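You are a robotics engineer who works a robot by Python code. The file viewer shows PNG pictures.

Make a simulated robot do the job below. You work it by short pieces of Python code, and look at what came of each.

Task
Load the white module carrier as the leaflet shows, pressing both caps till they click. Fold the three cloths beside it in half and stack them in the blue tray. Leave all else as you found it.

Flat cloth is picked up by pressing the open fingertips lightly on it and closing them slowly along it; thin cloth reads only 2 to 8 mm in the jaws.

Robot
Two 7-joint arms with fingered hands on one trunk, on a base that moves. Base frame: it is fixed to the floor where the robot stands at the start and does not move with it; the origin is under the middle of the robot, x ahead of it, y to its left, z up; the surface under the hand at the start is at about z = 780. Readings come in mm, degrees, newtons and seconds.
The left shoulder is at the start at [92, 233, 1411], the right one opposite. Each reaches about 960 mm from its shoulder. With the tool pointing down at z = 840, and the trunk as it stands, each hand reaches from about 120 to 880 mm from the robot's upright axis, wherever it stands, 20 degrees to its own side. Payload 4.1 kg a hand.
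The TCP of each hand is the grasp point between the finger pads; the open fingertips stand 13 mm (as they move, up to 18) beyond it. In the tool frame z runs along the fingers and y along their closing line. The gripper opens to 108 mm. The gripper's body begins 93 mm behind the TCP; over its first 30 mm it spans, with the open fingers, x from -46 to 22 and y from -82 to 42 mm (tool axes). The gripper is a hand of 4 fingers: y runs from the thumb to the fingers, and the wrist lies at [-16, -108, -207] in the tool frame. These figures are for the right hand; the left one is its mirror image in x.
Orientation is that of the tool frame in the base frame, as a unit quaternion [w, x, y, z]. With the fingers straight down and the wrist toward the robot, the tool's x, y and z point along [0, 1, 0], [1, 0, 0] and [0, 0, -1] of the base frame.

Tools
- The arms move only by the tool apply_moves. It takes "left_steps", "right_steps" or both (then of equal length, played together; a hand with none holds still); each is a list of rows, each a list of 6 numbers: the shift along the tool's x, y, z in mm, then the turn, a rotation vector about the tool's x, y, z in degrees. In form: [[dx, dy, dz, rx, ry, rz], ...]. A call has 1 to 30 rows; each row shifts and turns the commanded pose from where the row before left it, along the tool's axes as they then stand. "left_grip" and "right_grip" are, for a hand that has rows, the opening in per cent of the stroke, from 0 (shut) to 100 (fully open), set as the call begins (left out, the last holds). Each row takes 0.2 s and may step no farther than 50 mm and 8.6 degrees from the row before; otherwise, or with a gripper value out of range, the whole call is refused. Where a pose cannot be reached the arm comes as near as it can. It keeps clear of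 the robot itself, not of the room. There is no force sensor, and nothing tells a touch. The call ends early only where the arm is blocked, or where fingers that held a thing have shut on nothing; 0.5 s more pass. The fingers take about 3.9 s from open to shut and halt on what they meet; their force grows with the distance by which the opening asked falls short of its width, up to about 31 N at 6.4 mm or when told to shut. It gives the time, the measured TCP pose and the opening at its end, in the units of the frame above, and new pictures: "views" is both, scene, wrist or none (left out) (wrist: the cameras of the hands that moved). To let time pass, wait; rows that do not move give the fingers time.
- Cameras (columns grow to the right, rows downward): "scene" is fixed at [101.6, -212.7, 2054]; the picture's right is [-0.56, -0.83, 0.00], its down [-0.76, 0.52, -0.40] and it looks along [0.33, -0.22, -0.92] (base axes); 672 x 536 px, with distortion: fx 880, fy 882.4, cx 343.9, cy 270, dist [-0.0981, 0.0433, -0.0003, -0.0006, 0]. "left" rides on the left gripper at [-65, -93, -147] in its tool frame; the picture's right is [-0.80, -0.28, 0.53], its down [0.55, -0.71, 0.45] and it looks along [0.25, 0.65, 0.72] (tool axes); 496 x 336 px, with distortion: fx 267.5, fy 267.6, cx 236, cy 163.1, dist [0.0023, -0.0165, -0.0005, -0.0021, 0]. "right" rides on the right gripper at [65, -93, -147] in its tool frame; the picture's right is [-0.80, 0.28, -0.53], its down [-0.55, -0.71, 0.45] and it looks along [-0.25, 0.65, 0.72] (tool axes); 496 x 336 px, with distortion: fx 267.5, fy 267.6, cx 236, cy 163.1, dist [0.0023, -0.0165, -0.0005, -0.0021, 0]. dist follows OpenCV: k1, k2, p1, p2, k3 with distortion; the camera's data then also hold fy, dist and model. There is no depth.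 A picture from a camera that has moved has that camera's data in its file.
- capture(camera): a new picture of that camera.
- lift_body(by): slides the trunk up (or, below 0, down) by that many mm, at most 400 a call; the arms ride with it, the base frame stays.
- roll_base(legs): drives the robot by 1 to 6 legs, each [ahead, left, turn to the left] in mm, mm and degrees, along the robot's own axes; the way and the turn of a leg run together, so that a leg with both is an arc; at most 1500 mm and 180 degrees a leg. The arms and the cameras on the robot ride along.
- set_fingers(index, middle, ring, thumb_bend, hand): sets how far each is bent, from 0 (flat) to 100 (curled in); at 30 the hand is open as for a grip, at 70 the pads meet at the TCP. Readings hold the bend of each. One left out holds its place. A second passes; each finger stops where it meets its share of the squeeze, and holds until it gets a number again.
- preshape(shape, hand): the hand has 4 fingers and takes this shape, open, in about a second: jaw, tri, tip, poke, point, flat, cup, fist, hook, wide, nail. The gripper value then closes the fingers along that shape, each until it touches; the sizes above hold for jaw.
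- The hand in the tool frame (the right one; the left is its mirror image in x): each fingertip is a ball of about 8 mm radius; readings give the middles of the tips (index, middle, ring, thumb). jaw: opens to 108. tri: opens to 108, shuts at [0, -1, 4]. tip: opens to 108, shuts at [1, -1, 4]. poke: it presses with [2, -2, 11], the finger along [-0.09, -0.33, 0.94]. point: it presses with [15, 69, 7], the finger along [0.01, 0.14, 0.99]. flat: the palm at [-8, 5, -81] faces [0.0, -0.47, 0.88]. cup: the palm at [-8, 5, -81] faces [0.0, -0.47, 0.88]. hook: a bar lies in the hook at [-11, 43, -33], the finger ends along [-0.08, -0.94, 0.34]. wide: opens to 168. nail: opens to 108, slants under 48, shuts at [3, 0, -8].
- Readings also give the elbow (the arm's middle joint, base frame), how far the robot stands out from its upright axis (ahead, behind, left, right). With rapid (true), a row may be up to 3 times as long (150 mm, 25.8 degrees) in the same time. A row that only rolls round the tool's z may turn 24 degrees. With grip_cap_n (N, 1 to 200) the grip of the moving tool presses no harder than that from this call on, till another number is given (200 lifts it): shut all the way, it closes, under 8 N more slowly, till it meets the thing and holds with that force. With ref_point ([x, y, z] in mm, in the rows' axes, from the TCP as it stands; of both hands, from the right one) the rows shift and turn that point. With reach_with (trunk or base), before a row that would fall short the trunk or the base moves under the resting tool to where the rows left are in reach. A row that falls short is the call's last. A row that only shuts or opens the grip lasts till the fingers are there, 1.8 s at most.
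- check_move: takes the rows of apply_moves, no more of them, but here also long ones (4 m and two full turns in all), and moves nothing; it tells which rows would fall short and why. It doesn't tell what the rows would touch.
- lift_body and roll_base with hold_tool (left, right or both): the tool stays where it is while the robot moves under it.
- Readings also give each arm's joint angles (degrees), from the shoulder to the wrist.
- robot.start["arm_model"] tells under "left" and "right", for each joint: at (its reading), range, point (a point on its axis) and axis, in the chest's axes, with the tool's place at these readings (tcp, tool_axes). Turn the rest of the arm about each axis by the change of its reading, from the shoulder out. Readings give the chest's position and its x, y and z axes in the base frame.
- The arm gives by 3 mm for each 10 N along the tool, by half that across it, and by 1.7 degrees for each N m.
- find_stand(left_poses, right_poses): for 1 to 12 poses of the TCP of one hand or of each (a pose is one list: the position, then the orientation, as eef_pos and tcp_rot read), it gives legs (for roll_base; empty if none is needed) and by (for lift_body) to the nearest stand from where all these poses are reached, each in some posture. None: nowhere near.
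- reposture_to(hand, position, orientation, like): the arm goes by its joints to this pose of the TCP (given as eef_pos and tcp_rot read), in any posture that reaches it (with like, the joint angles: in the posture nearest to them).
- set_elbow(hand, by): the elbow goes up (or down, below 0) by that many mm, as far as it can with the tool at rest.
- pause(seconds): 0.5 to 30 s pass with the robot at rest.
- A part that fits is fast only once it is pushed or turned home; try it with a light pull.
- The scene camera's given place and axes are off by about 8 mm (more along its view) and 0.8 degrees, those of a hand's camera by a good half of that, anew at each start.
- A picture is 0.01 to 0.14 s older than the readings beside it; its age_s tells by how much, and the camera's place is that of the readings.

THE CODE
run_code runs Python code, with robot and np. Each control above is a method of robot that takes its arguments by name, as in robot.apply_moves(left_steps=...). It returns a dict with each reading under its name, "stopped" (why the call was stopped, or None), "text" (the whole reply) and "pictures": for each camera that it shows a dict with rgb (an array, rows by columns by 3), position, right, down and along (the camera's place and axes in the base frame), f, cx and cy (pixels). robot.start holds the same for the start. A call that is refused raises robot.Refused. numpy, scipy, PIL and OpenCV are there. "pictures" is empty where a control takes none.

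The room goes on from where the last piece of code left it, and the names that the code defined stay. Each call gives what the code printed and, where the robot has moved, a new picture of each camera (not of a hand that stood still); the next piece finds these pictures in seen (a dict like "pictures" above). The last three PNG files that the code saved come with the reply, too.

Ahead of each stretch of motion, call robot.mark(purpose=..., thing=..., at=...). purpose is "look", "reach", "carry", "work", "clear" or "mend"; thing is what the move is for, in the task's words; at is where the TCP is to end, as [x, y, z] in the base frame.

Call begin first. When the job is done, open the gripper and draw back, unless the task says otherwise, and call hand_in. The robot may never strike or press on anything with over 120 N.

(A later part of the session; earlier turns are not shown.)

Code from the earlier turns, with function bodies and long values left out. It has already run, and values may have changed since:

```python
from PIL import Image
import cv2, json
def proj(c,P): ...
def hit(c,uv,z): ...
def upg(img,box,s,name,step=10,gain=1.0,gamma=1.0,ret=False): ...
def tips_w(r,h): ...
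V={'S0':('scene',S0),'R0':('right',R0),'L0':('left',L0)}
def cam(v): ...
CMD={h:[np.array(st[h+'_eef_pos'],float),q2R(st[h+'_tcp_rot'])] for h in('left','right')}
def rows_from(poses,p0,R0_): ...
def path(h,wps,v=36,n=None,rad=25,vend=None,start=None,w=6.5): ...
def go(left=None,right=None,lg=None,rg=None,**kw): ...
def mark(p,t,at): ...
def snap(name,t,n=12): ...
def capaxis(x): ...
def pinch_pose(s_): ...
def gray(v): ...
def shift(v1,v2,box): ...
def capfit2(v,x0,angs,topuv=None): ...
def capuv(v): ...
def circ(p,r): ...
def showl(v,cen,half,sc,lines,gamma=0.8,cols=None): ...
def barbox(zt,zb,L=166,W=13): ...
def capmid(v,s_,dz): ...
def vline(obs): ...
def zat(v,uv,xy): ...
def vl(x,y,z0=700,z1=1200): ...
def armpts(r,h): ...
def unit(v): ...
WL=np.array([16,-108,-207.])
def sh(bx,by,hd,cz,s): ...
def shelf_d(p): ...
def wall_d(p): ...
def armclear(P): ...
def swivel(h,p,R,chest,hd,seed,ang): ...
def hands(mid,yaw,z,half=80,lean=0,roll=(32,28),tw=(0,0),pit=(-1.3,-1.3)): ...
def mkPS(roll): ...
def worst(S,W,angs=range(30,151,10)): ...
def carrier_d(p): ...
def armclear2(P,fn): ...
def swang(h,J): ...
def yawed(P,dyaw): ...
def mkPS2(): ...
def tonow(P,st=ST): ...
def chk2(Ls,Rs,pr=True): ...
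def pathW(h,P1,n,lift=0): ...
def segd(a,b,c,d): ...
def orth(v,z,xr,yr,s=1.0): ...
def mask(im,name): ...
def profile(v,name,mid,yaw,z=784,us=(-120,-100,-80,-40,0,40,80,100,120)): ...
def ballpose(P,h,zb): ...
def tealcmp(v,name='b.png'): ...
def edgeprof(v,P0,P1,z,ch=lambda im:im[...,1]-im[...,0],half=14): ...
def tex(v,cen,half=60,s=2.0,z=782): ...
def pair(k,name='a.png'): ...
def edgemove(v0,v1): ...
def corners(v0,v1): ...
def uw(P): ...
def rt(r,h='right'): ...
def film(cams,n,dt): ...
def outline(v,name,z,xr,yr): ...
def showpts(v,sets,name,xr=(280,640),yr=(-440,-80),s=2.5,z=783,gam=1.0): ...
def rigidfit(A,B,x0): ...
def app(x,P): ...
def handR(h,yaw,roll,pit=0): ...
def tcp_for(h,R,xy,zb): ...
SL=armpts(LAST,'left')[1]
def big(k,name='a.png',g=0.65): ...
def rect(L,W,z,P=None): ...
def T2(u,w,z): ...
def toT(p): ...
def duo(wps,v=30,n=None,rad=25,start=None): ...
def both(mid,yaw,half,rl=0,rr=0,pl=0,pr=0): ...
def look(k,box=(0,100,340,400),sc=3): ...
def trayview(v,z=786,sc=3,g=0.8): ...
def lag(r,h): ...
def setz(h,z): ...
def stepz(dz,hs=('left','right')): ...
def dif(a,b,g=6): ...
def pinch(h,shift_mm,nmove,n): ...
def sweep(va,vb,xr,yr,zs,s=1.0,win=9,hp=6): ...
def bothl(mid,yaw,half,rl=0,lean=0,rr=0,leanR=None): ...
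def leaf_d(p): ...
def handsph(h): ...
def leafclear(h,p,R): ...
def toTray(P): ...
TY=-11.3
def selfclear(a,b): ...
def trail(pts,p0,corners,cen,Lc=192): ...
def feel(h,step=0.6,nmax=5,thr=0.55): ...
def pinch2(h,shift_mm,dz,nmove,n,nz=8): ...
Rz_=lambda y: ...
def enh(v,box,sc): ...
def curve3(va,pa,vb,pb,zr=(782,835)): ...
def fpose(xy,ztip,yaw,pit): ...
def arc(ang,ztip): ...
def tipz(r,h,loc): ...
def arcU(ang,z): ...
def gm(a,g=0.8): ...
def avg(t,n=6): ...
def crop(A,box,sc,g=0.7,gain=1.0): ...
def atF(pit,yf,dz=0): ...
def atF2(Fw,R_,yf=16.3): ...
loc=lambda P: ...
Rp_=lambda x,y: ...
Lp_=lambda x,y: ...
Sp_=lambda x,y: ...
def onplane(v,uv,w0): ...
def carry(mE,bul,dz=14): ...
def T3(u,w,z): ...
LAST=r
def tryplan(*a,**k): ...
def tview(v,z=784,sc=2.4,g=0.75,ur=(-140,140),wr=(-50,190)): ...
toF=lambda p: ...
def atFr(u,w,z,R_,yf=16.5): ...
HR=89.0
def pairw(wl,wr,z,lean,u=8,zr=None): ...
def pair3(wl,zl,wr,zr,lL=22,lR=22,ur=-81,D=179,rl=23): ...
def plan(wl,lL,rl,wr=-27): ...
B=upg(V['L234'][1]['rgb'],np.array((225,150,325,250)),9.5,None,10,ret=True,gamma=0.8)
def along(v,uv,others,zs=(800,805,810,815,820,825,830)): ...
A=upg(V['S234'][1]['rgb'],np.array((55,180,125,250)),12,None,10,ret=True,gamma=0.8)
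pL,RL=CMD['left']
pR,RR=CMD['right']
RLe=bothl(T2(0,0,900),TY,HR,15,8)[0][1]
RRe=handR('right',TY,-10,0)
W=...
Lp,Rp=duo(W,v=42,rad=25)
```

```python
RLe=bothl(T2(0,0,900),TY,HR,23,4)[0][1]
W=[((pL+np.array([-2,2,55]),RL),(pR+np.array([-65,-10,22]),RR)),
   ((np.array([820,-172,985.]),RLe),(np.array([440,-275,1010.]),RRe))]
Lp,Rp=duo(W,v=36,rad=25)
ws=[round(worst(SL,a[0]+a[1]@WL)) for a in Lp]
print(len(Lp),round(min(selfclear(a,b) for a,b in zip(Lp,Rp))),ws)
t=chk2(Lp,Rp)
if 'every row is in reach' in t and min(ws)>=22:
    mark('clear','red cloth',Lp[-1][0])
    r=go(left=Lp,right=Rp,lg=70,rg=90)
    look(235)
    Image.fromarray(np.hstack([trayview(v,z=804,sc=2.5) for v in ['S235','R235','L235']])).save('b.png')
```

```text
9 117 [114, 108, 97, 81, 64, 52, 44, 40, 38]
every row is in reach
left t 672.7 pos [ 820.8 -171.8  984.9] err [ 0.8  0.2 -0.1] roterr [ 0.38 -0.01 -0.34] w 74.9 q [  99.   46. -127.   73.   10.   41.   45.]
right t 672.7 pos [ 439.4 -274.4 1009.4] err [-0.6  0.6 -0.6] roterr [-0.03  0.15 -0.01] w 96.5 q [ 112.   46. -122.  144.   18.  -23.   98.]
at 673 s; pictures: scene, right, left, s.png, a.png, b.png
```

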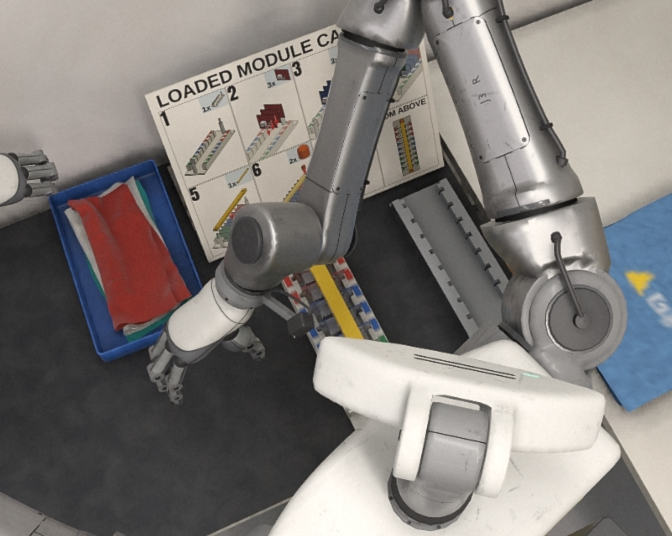

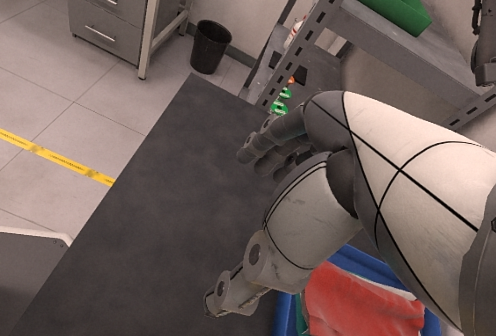

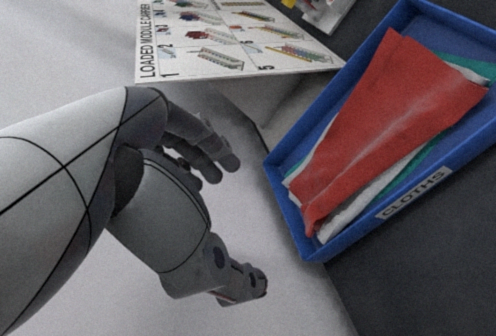

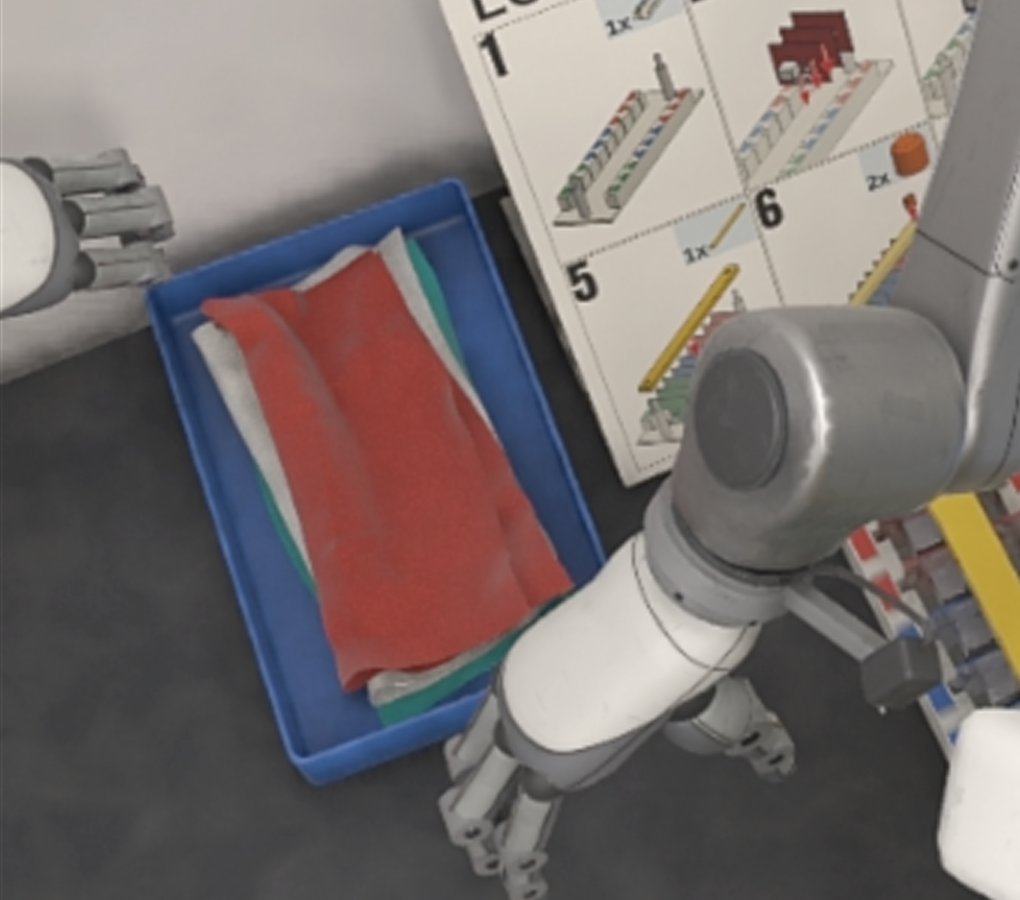

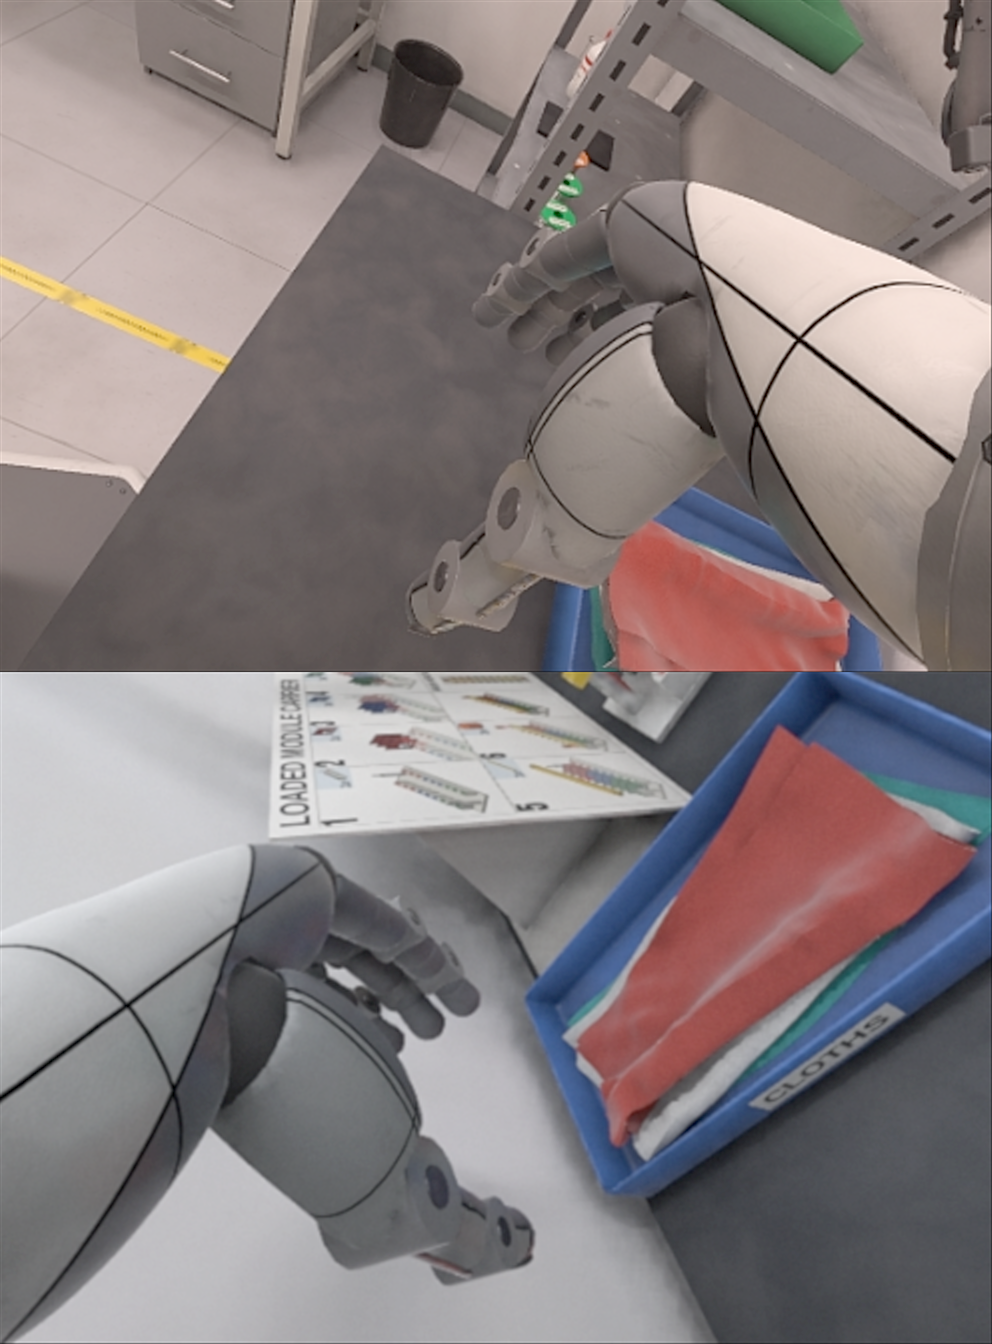

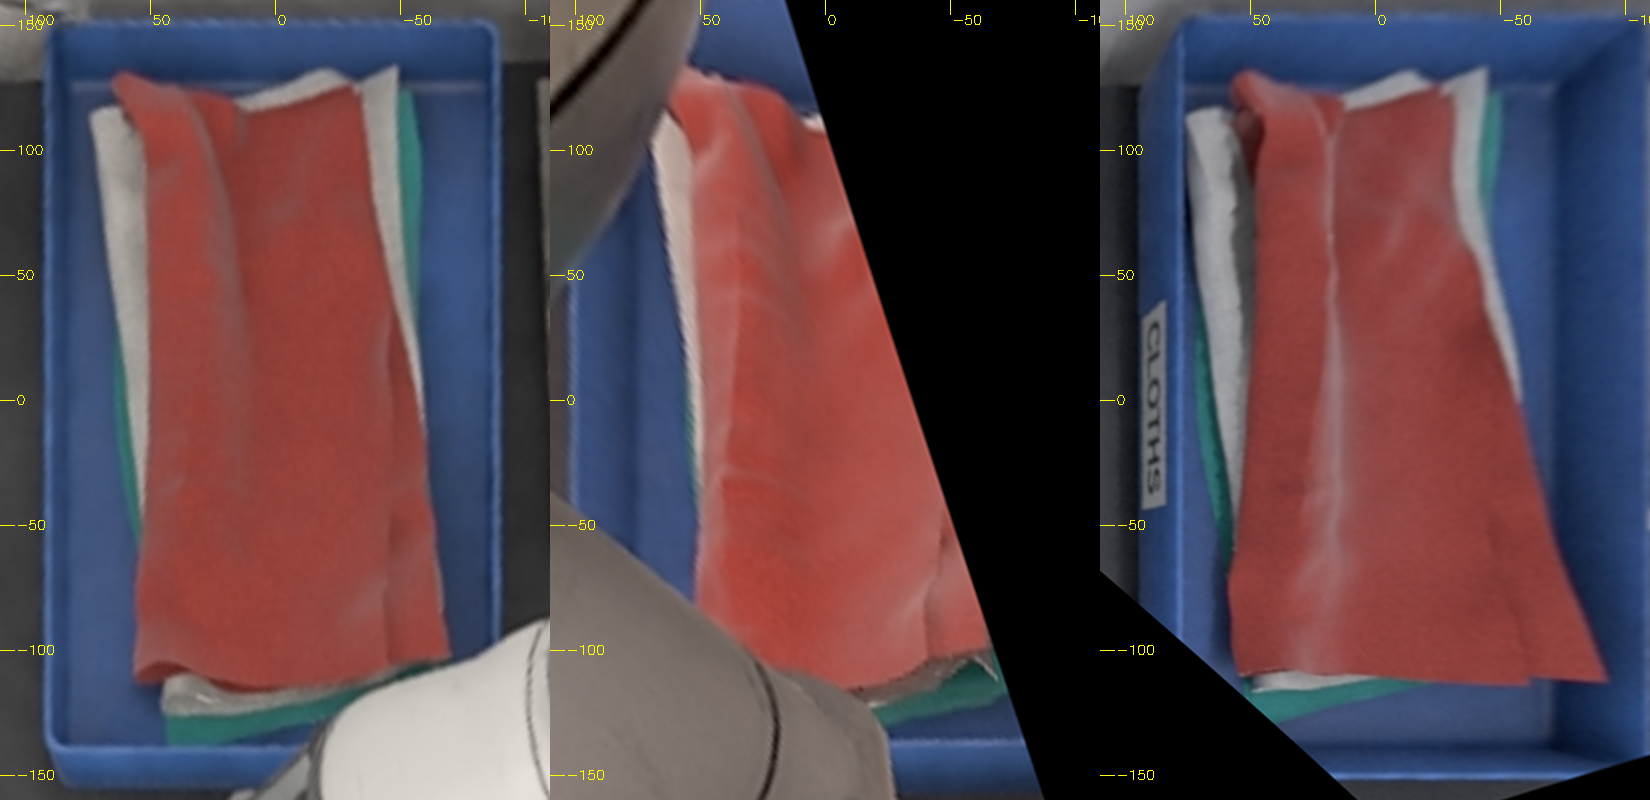

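```python
def redarea(v,z,box=None,rgb=None,c=None):
    im=np.asarray(V[v][1]['rgb']).astype(np.float32) if rgb is None else rgb.astype(np.float32)
    c=cam(v) if c is None else c
    xs=np.arange(250,950,0.5); ys=np.arange(250,-450,-0.5)
    X,Y=np.meshgrid(xs,ys); P=np.stack([X,Y,np.full_like(X,z)],-1).reshape(-1,3)
    uv=proj(c,P).reshape(*X.shape,2).astype(np.float32)
    o=cv2.remap(im,uv[...,0],uv[...,1],cv2.INTER_LINEAR)
    m=((o[...,0]-0.5*(o[...,1]+o[...,2]))>36)&(o[...,0]>o[...,1]*1.4)
    n,lab,st,_=cv2.connectedComponentsWithStats(m.astype(np.uint8)); k=1+np.argmax(st[1:,4]); mm=(lab==k).astype(np.uint8)
    ct=max(cv2.findContours(mm,cv2.RETR_EXTERNAL,cv2.CHAIN_APPROX_NONE)[0],key=len)
    rc=cv2.minAreaRect(ct)
    return round(cv2.contourArea(ct)/4),round(cv2.contourArea(cv2.convexHull(ct))/4),np.round(np.array(rc[1])/2)
print('now',redarea('S235',805))
Sk=[k for k in V if k.startswith('S') and V[k][0]=='scene']
print(len(Sk))
for k in Sk[-75:]:
    try:
        a=redarea(k,783)
        if a[0]>45000: print(k,a)
    except Exception as e: pass
s0=robot.start['pictures']['scene']
Image.fromarray(np.hstack([np.asarray(s0['rgb']).astype(np.uint8),np.asarray(V['S235'][1]['rgb']).astype(np.uint8)])).save('a.png')
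Image.fromarray(np.hstack([upg(V[k][1]['rgb'],np.array((250,190,420,380)),3,None,0,ret=True,gamma=0.85) for k in (Sk[-40],'S234')])).save('s.png')
```

```text
now (24615, 27146, array([249., 124.]))
154
at 673 s; pictures: a.png, s.png
```

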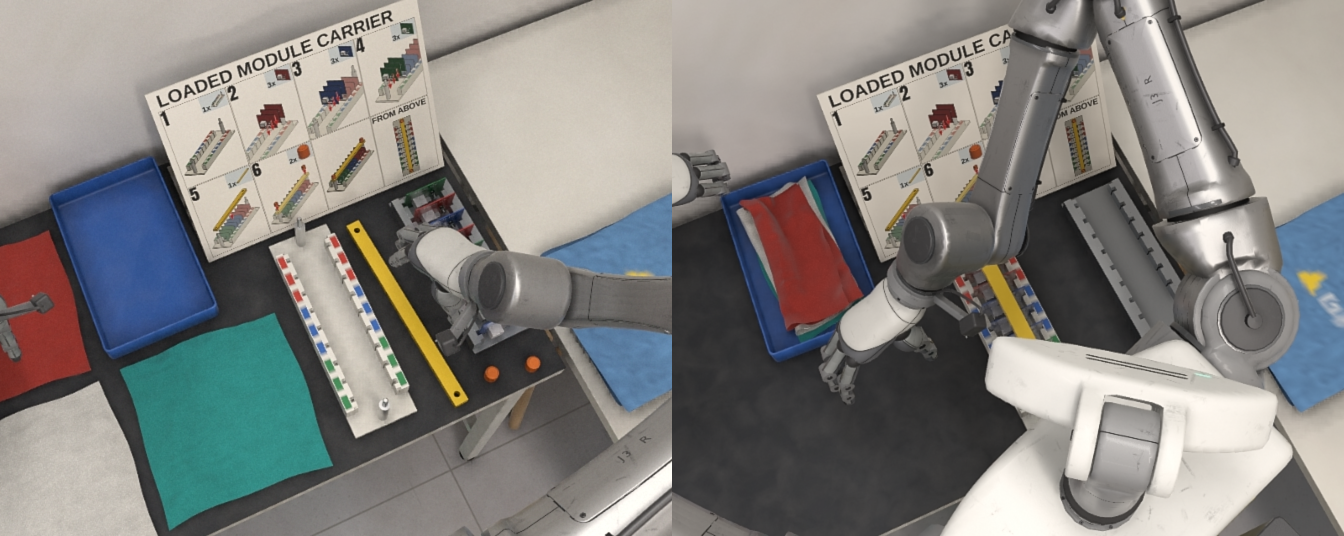

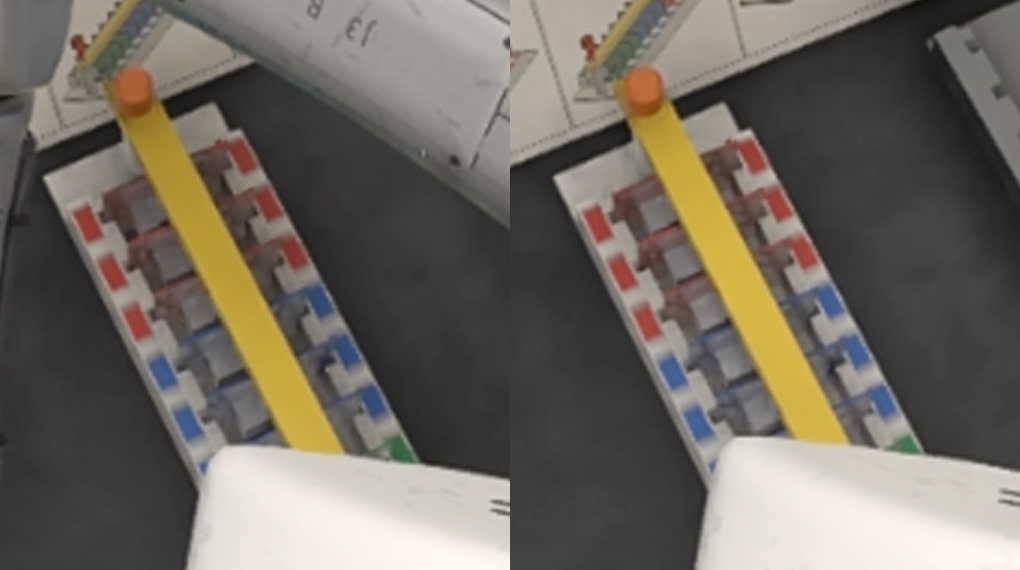

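```python
c=cam('S235')
teal=hit(c,np.array([(121,368),(275,313),(333,466),(169,530)],float),782)
print('teal sides',np.round(np.linalg.norm(teal-np.roll(teal,1,0),axis=1)))
red=hit(c,np.array([(48,231),(90,371)],float),782); print('red side',np.linalg.norm(red[0]-red[1]))
ims=[upg(V[k][1]['rgb'],np.array((0,220,340,536)),1.45,None,0,ret=True,gamma=0.85) for k in ('S214','S215','S216','S217') if k in V]
Image.fromarray(np.vstack([np.hstack(ims[:2]),np.hstack(ims[2:4])])).save('a.png')
Image.fromarray(trayview('S235',z=804,sc=4)).save('b.png')
A=upg(V['L235'][1]['rgb'],np.array((270,120,400,250)),7,None,0,ret=True,gamma=0.7); Image.fromarray(A).save('s.png')
```

```text
teal sides [254. 248. 253. 249.]
red side 253.28229099449226
at 673 s; pictures: a.png, b.png, s.png
```

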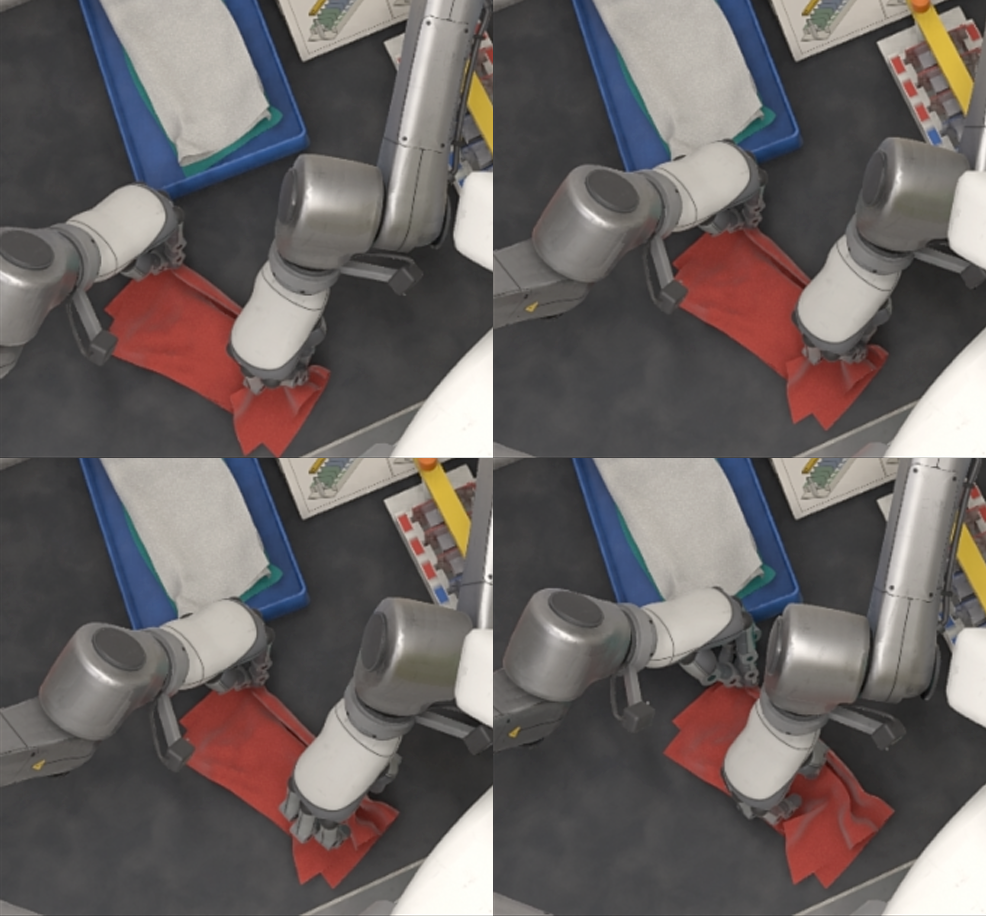

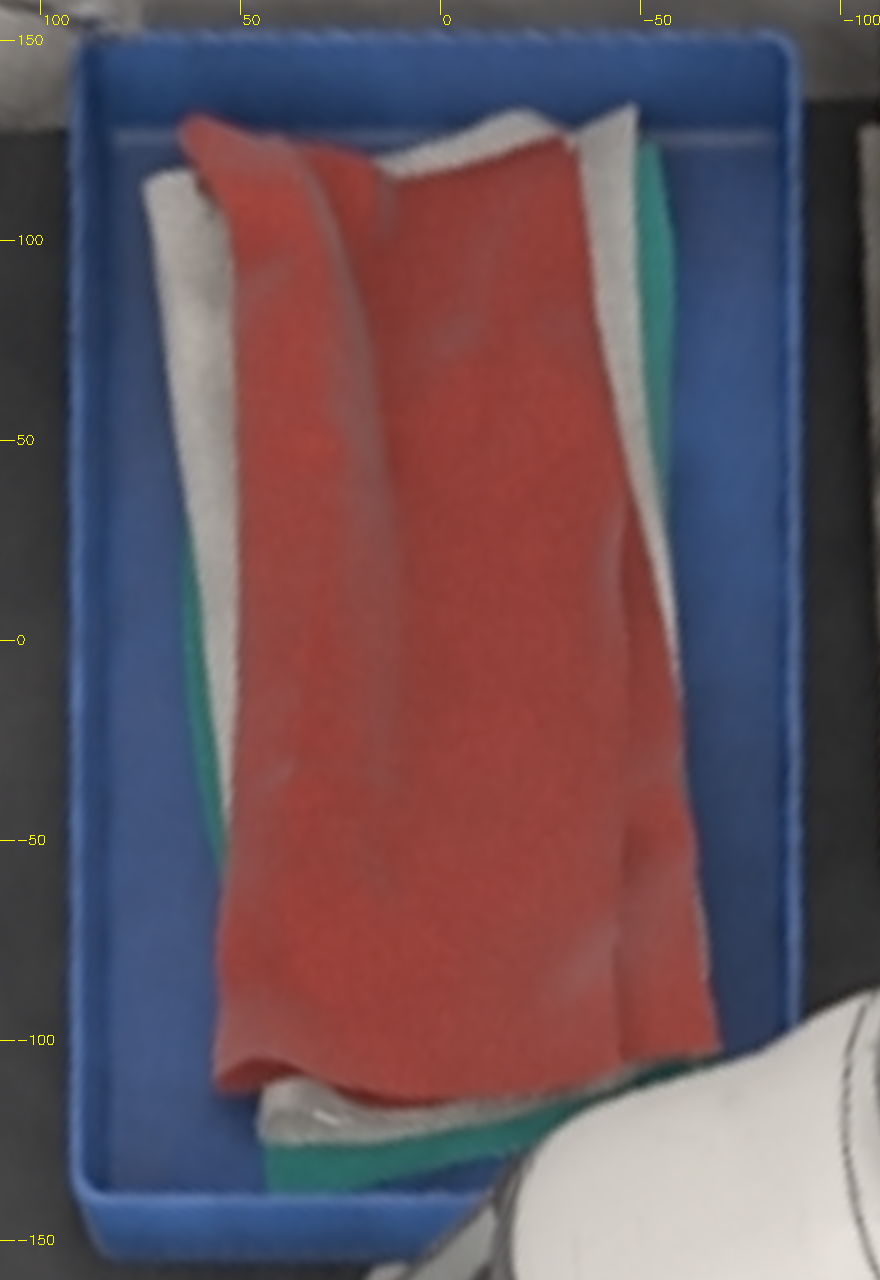

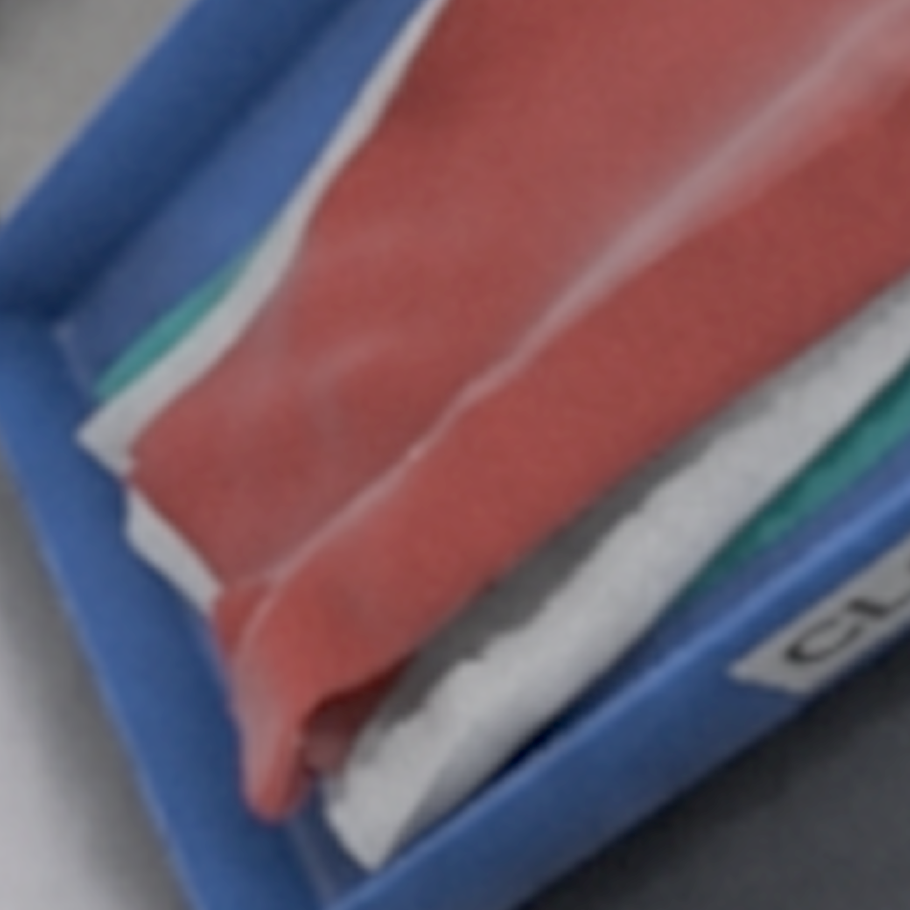

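```python
for rl,ln in ((23,3),(15,3),(10,3)):
    Rl=bothl(T2(0,0,900),TY,HR,rl,ln)[0][1]
    Lp=path('left',[(T2(70,-8,870),Rl),(T2(70,-10,818),Rl)],v=36)
    r=robot.check_move(left_steps=rows_from(Lp,*CMD['left']))
    p=Lp[-1][0]
    tp=np.array([[-9,14.5,4],[9.5,14,3.6],[27,14.5,0],[1,-15,2.6],[4,-40,3],[7,-61,2]])@Rl.T+p
    print(rl,ln,r['text'][:60].split('\n')[0],round(min(leafclear('left',*a) for a in Lp)),round(min(worst(SL,a[0]+a[1]@WL) for a in Lp)),np.round(np.c_[toT(tp),tp[:,2]],1).tolist())
```

```text
23 3 every row is in reach 59 41 [[63.3, -24.9, 811.6], [80.2, -24.0, 819.1], [94.9, -23.9, 829.3], [71.9, 4.9, 815.2], [74.9, 29.9, 814.7], [77.2, 51.0, 815.7]]
15 3 every row is in reach 60 42 [[62.3, -24.8, 812.6], [80.1, -24.0, 817.7], [96.1, -24.1, 825.7], [71.6, 4.9, 815.0], [74.6, 29.8, 814.0], [77.3, 50.9, 814.7]]
10 3 every row is in reach 61 42 [[61.8, -24.8, 813.3], [80.0, -24.1, 816.8], [96.6, -24.2, 823.4], [71.4, 4.9, 814.8], [74.5, 29.8, 813.6], [77.2, 50.9, 814.1]]
at 673 s; pictures: scene
```

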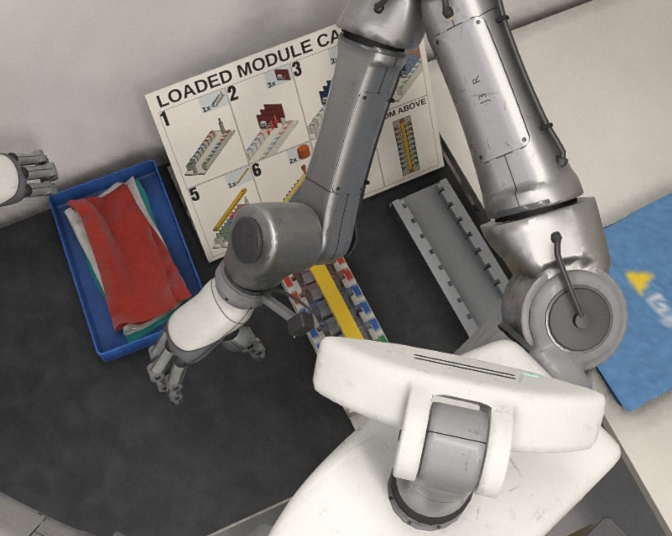

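```python
Rl=bothl(T2(0,0,900),TY,HR,13,-2)[0][1]
Lp=path('left',[(T2(70,-4,885),Rl),(T2(70,-9,845),Rl),(T2(70,-9,821),Rl)],v=24)
r=robot.check_move(left_steps=rows_from(Lp,*CMD['left'])); print(len(Lp),r['text'][:60],round(min(leafclear('left',*a) for a in Lp)),round(min(worst(SL,a[0]+a[1]@WL) for a in Lp)))
if 'every row is in reach' in r['text']:
    mark('mend','red cloth',Lp[-1][0])
    r=go(left=Lp,lg=12)
    t=tips_w(r,'left'); print(np.round(np.c_[toT(t),t[:,2]],1),r['left_bend'])
    look(236)
    Image.fromarray(np.hstack([trayview(v,z=804,sc=2.5) for v in ['S236','R236','L236']])).save('b.png')
```

```text
13 every row is in reach
left fingertips at the last pose, as n 53 41
left t 675.6 pos [ 819.  -290.9  820.6] err [ 1.79 -0.87 -0.4 ] roterr [ 0.12 -0.06 -0.2 ] w 11.0 q [  86.   22. -126.   50.    1.   42.   60.]
[[ 65.3 -23.7 814.1]
 [ 82.4 -22.6 818.2]
 [ 98.5 -24.9 825.2]
 [ 71.9   5.1 818.7]] [65.0, 65.0, 65.0, 66.0]
at 676 s; pictures: scene, left, s.png, a.png, b.png
```

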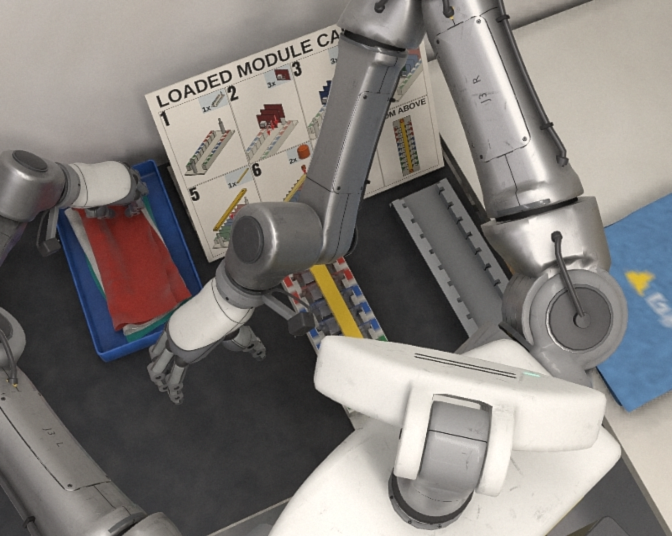

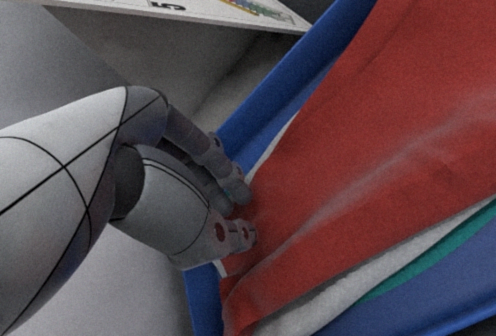

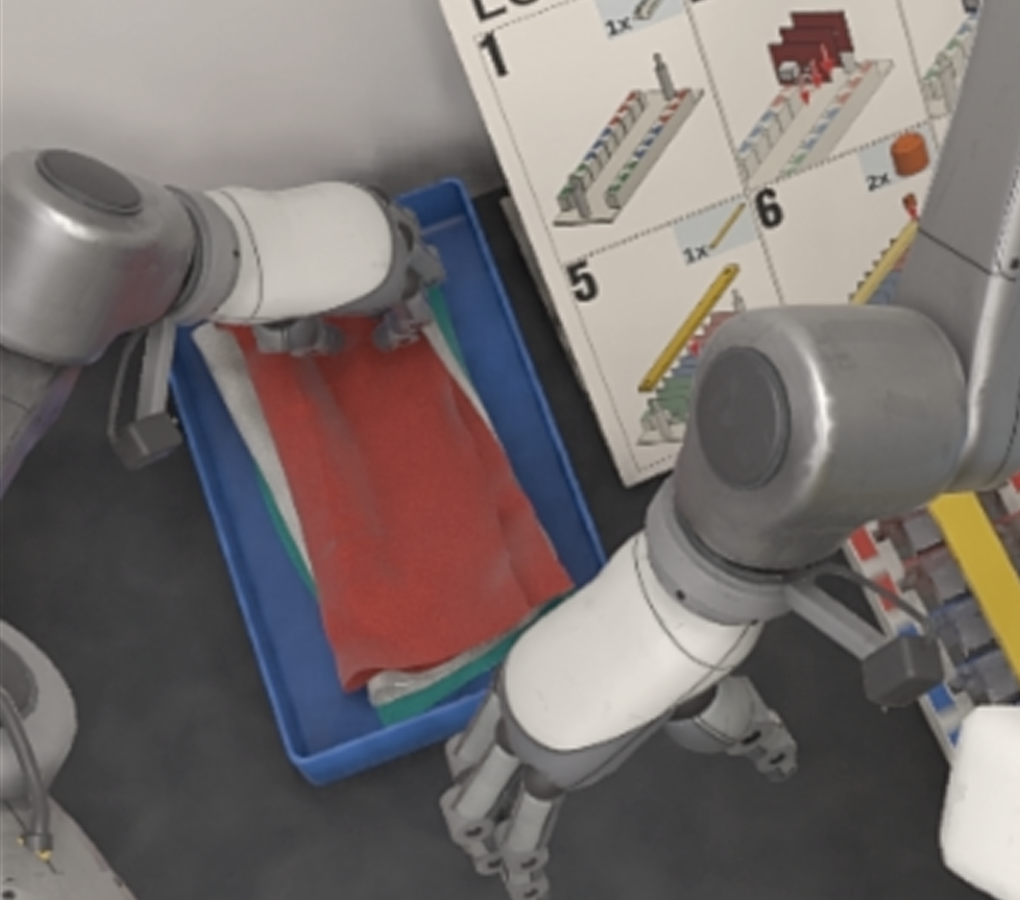

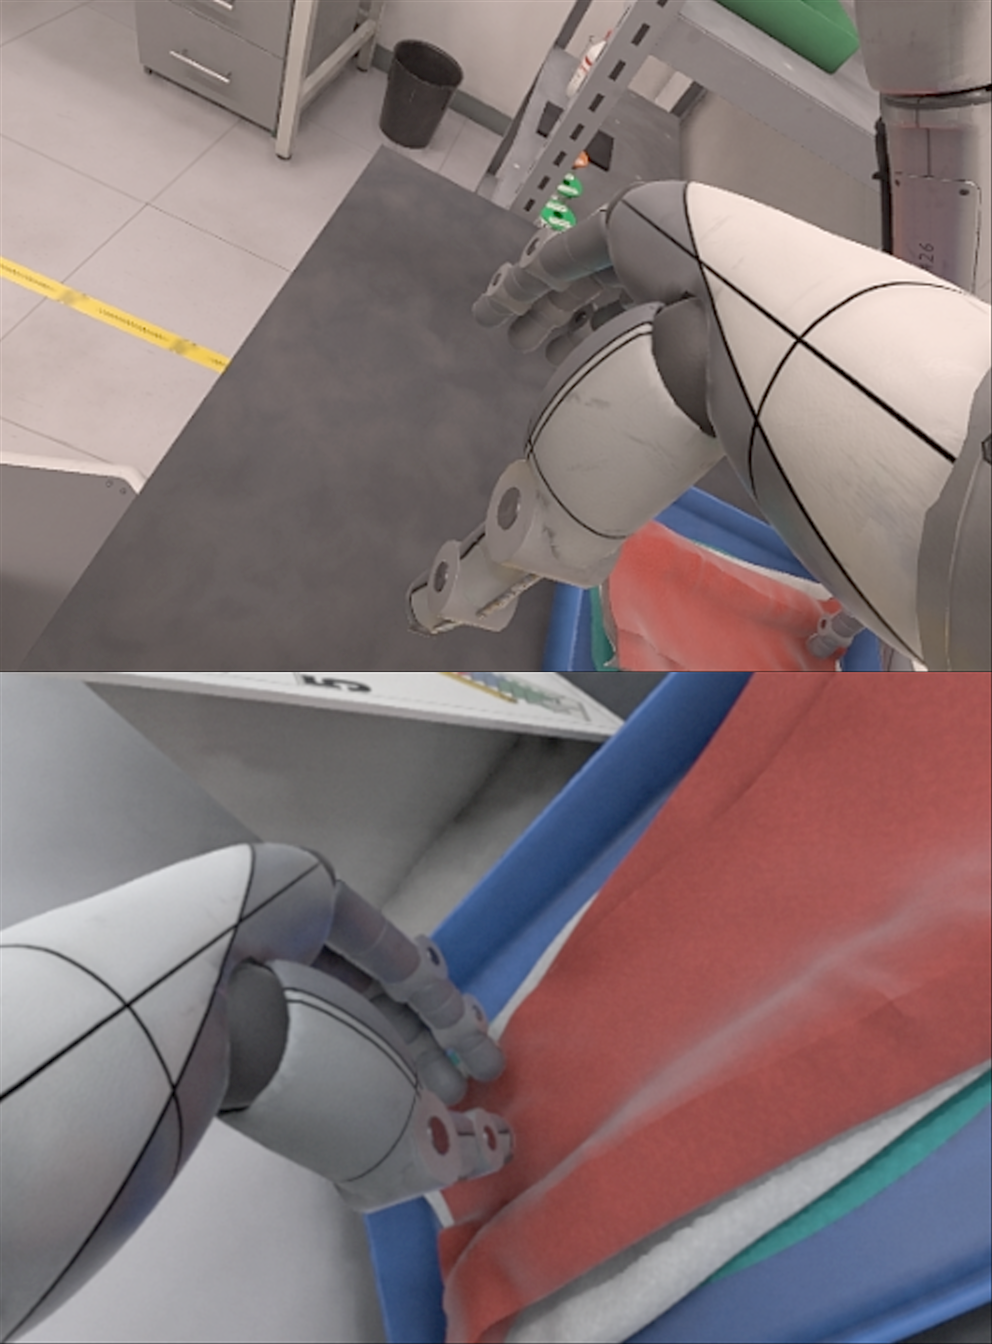

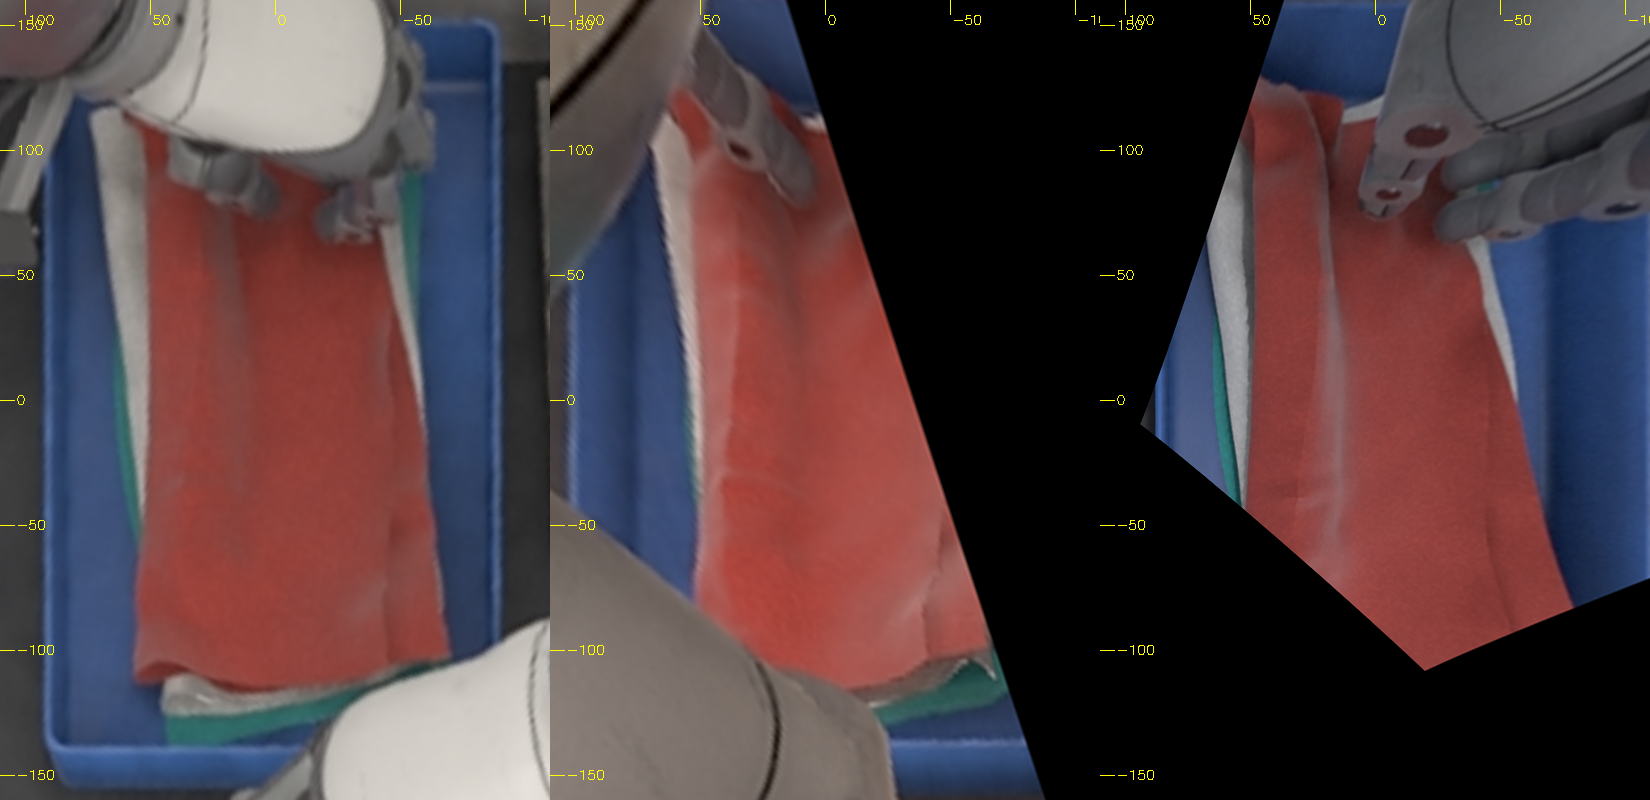

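```python
mark('mend','red cloth',np.r_[CMD['left'][0][:2],813])
go(left=[setz('left',818.5),setz('left',817)])
b,zs=feel('left',step=1.5,nmax=4,thr=0.45)
r=LAST; t=tips_w(r,'left'); print(np.round(np.c_[toT(t),t[:,2]],1),r['left_bend'],r['left_fingertips'])
snap('L237','left'); snap('S237','scene')
Image.fromarray(np.vstack([upg(V[k][1]['rgb'],np.array((190,120,420,300)),4,None,0,ret=True,gamma=0.8) for k in ('L236','L237')])).save('a.png')
```

```text
left t 676.9 pos [ 819.  -289.6  816.7] err [ 1.79  0.43 -0.3 ] roterr [ 0.13  0.07 -0.18] w 11.0 q [  85.   21. -126.   50.    1.   42.   60.]
left t 677.4 pos [ 819.1 -290.2  815.5] err [ 1.89 -0.17  0.  ] roterr [ 0.11 -0.04 -0.07] w 11.0 q [  85.   21. -126.   49.    1.   42.   60.]
left t 678.0 pos [ 819.3 -290.4  813.8] err [ 2.09 -0.37 -0.2 ] roterr [ 0.11 -0.04 -0.07] w 11.0 q [  85.   21. -126.   49.    1.   42.   60.]
left t 678.7 pos [ 819.4 -290.   812.4] err [ 2.19  0.03 -0.1 ] roterr [ 0.11 -0.04 -0.07] w 11.0 q [  85.   21. -126.   49.    1.   42.   60.]
left t 679.3 pos [ 819.3 -289.7  810.9] err [ 2.09  0.33 -0.1 ] roterr [ 0.11 -0.04 -0.07] w 11.0 q [  85.   21. -126.   49.    1.   42.   60.]
baseline -0.3 z [815.5, 813.8, 812.4, 810.9] lag 0.2
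[[ 65.4 -22.4 804.4]
 [ 82.4 -21.4 808.5]
 [ 98.5 -23.7 815.5]
 [ 72.    6.3 809. ]] [65.0, 65.0, 65.0, 66.0] [[-7.8, 14.4, 4.3], [9.7, 13.2, 4.2], [27.0, 15.3, 0.9], [-0.5, -14.5, 2.4]]
at 679 s; pictures: scene, left, a.png
```

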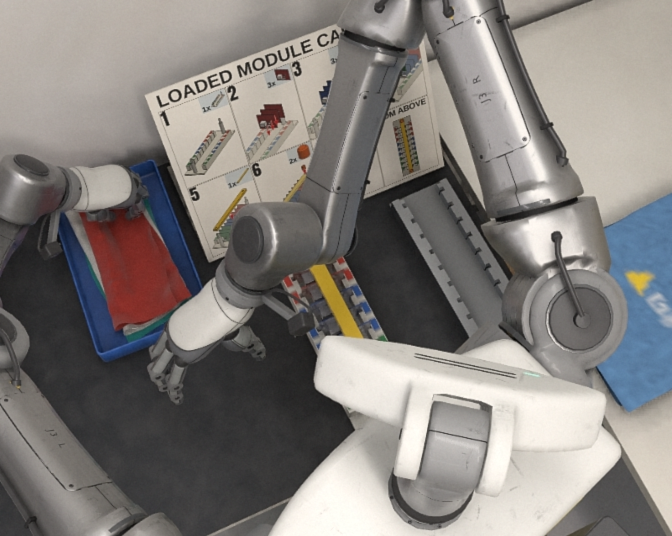

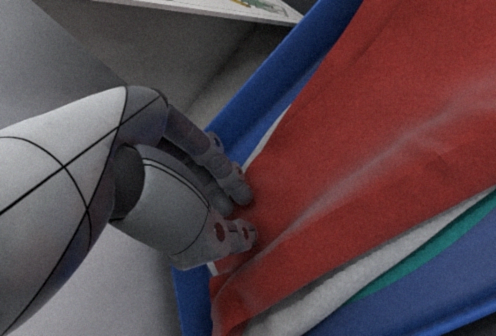

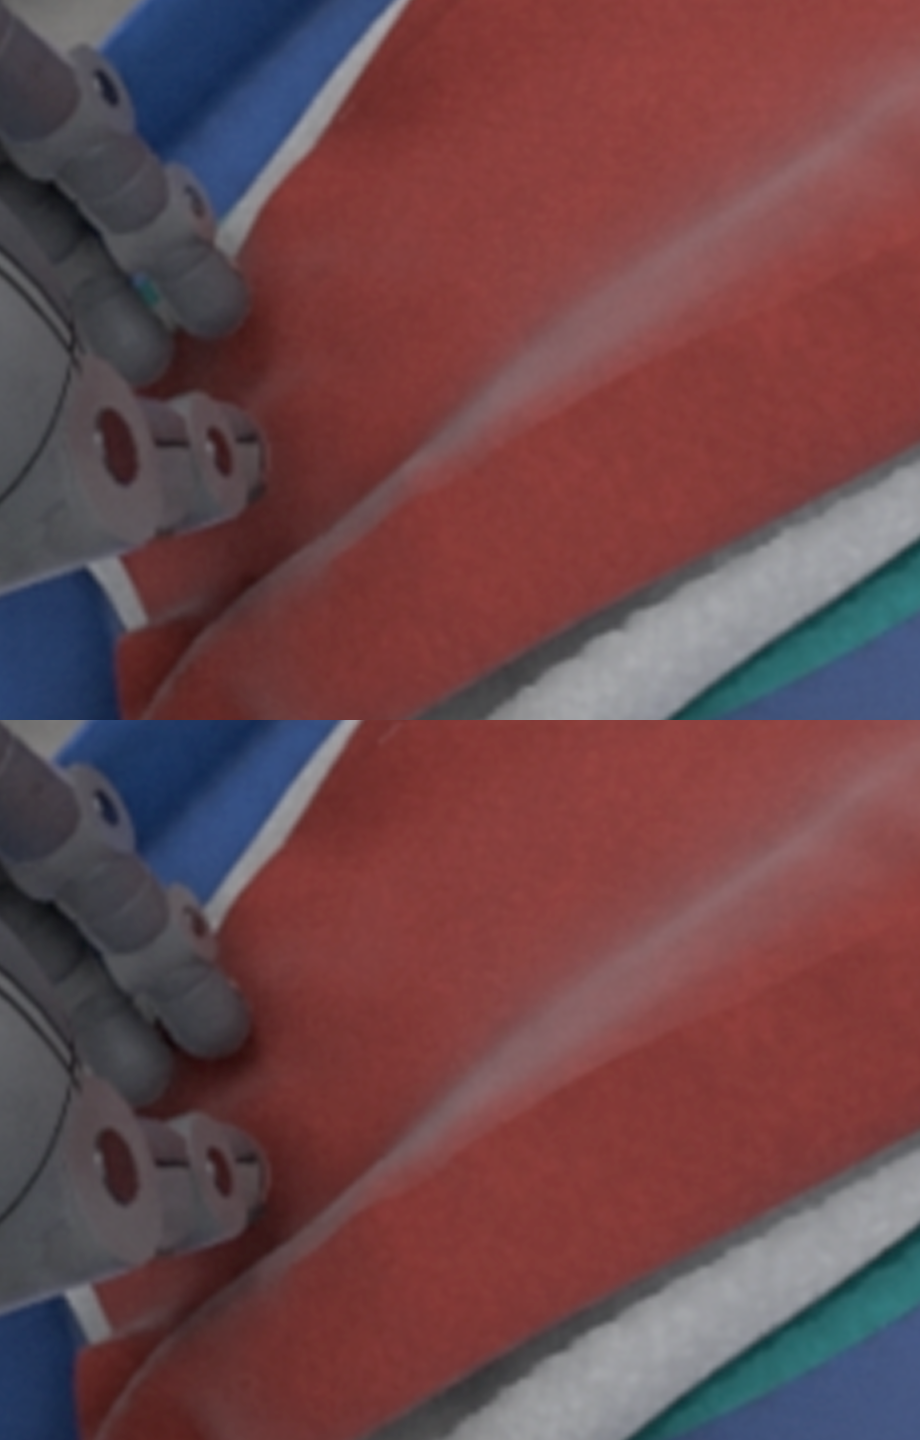

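```python
b,zs=feel('left',step=1.0,nmax=4,thr=0.35)
r=LAST; t=tips_w(r,'left'); print(np.round(np.c_[toT(t),t[:,2]],1),r['left_bend'],r['left_fingertips'])
snap('L238','left'); snap('S238','scene')
Image.fromarray(np.vstack([upg(V[k][1]['rgb'],np.array((190,120,420,300)),4,None,0,ret=True,gamma=0.8) for k in ('L237','L238')])).save('a.png')
```

```text
left t 679.7 pos [ 819.2 -290.3  809.2] err [ 1.99 -0.27 -0.8 ] roterr [ 0.11 -0.04 -0.07] w 11.0 q [  84.   21. -126.   48.    1.   42.   60.]
left t 680.4 pos [ 819.3 -289.4  809.1] err [2.09 0.63 0.1 ] roterr [ 0.13  0.07 -0.18] w 11.0 q [  84.   21. -126.   48.    1.   42.   60.]
left t 680.8 pos [ 818.7 -289.9  807.5] err [ 1.49  0.13 -0.5 ] roterr [ 0.12 -0.06 -0.2 ] w 11.0 q [  84.   21. -126.   48.    1.   42.   59.]
left t 681.3 pos [ 819.5 -289.4  806.3] err [ 2.29  0.63 -0.7 ] roterr [ 0.11 -0.04 -0.07] w 11.0 q [  84.   20. -126.   48.    1.   42.   59.]
baseline -0.1 z [809.2, 809.1, 807.5, 806.3] lag -0.6
[[ 65.5 -22.1 799.8]
 [ 82.5 -21.  803.9]
 [ 98.7 -23.4 810.9]
 [ 72.1   6.6 804.4]] [65.0, 65.0, 65.0, 66.0] [[-7.8, 14.4, 4.3], [9.7, 13.2, 4.2], [27.0, 15.3, 0.9], [-0.5, -14.5, 2.4]]
at 681 s; pictures: scene, left, a.png
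```

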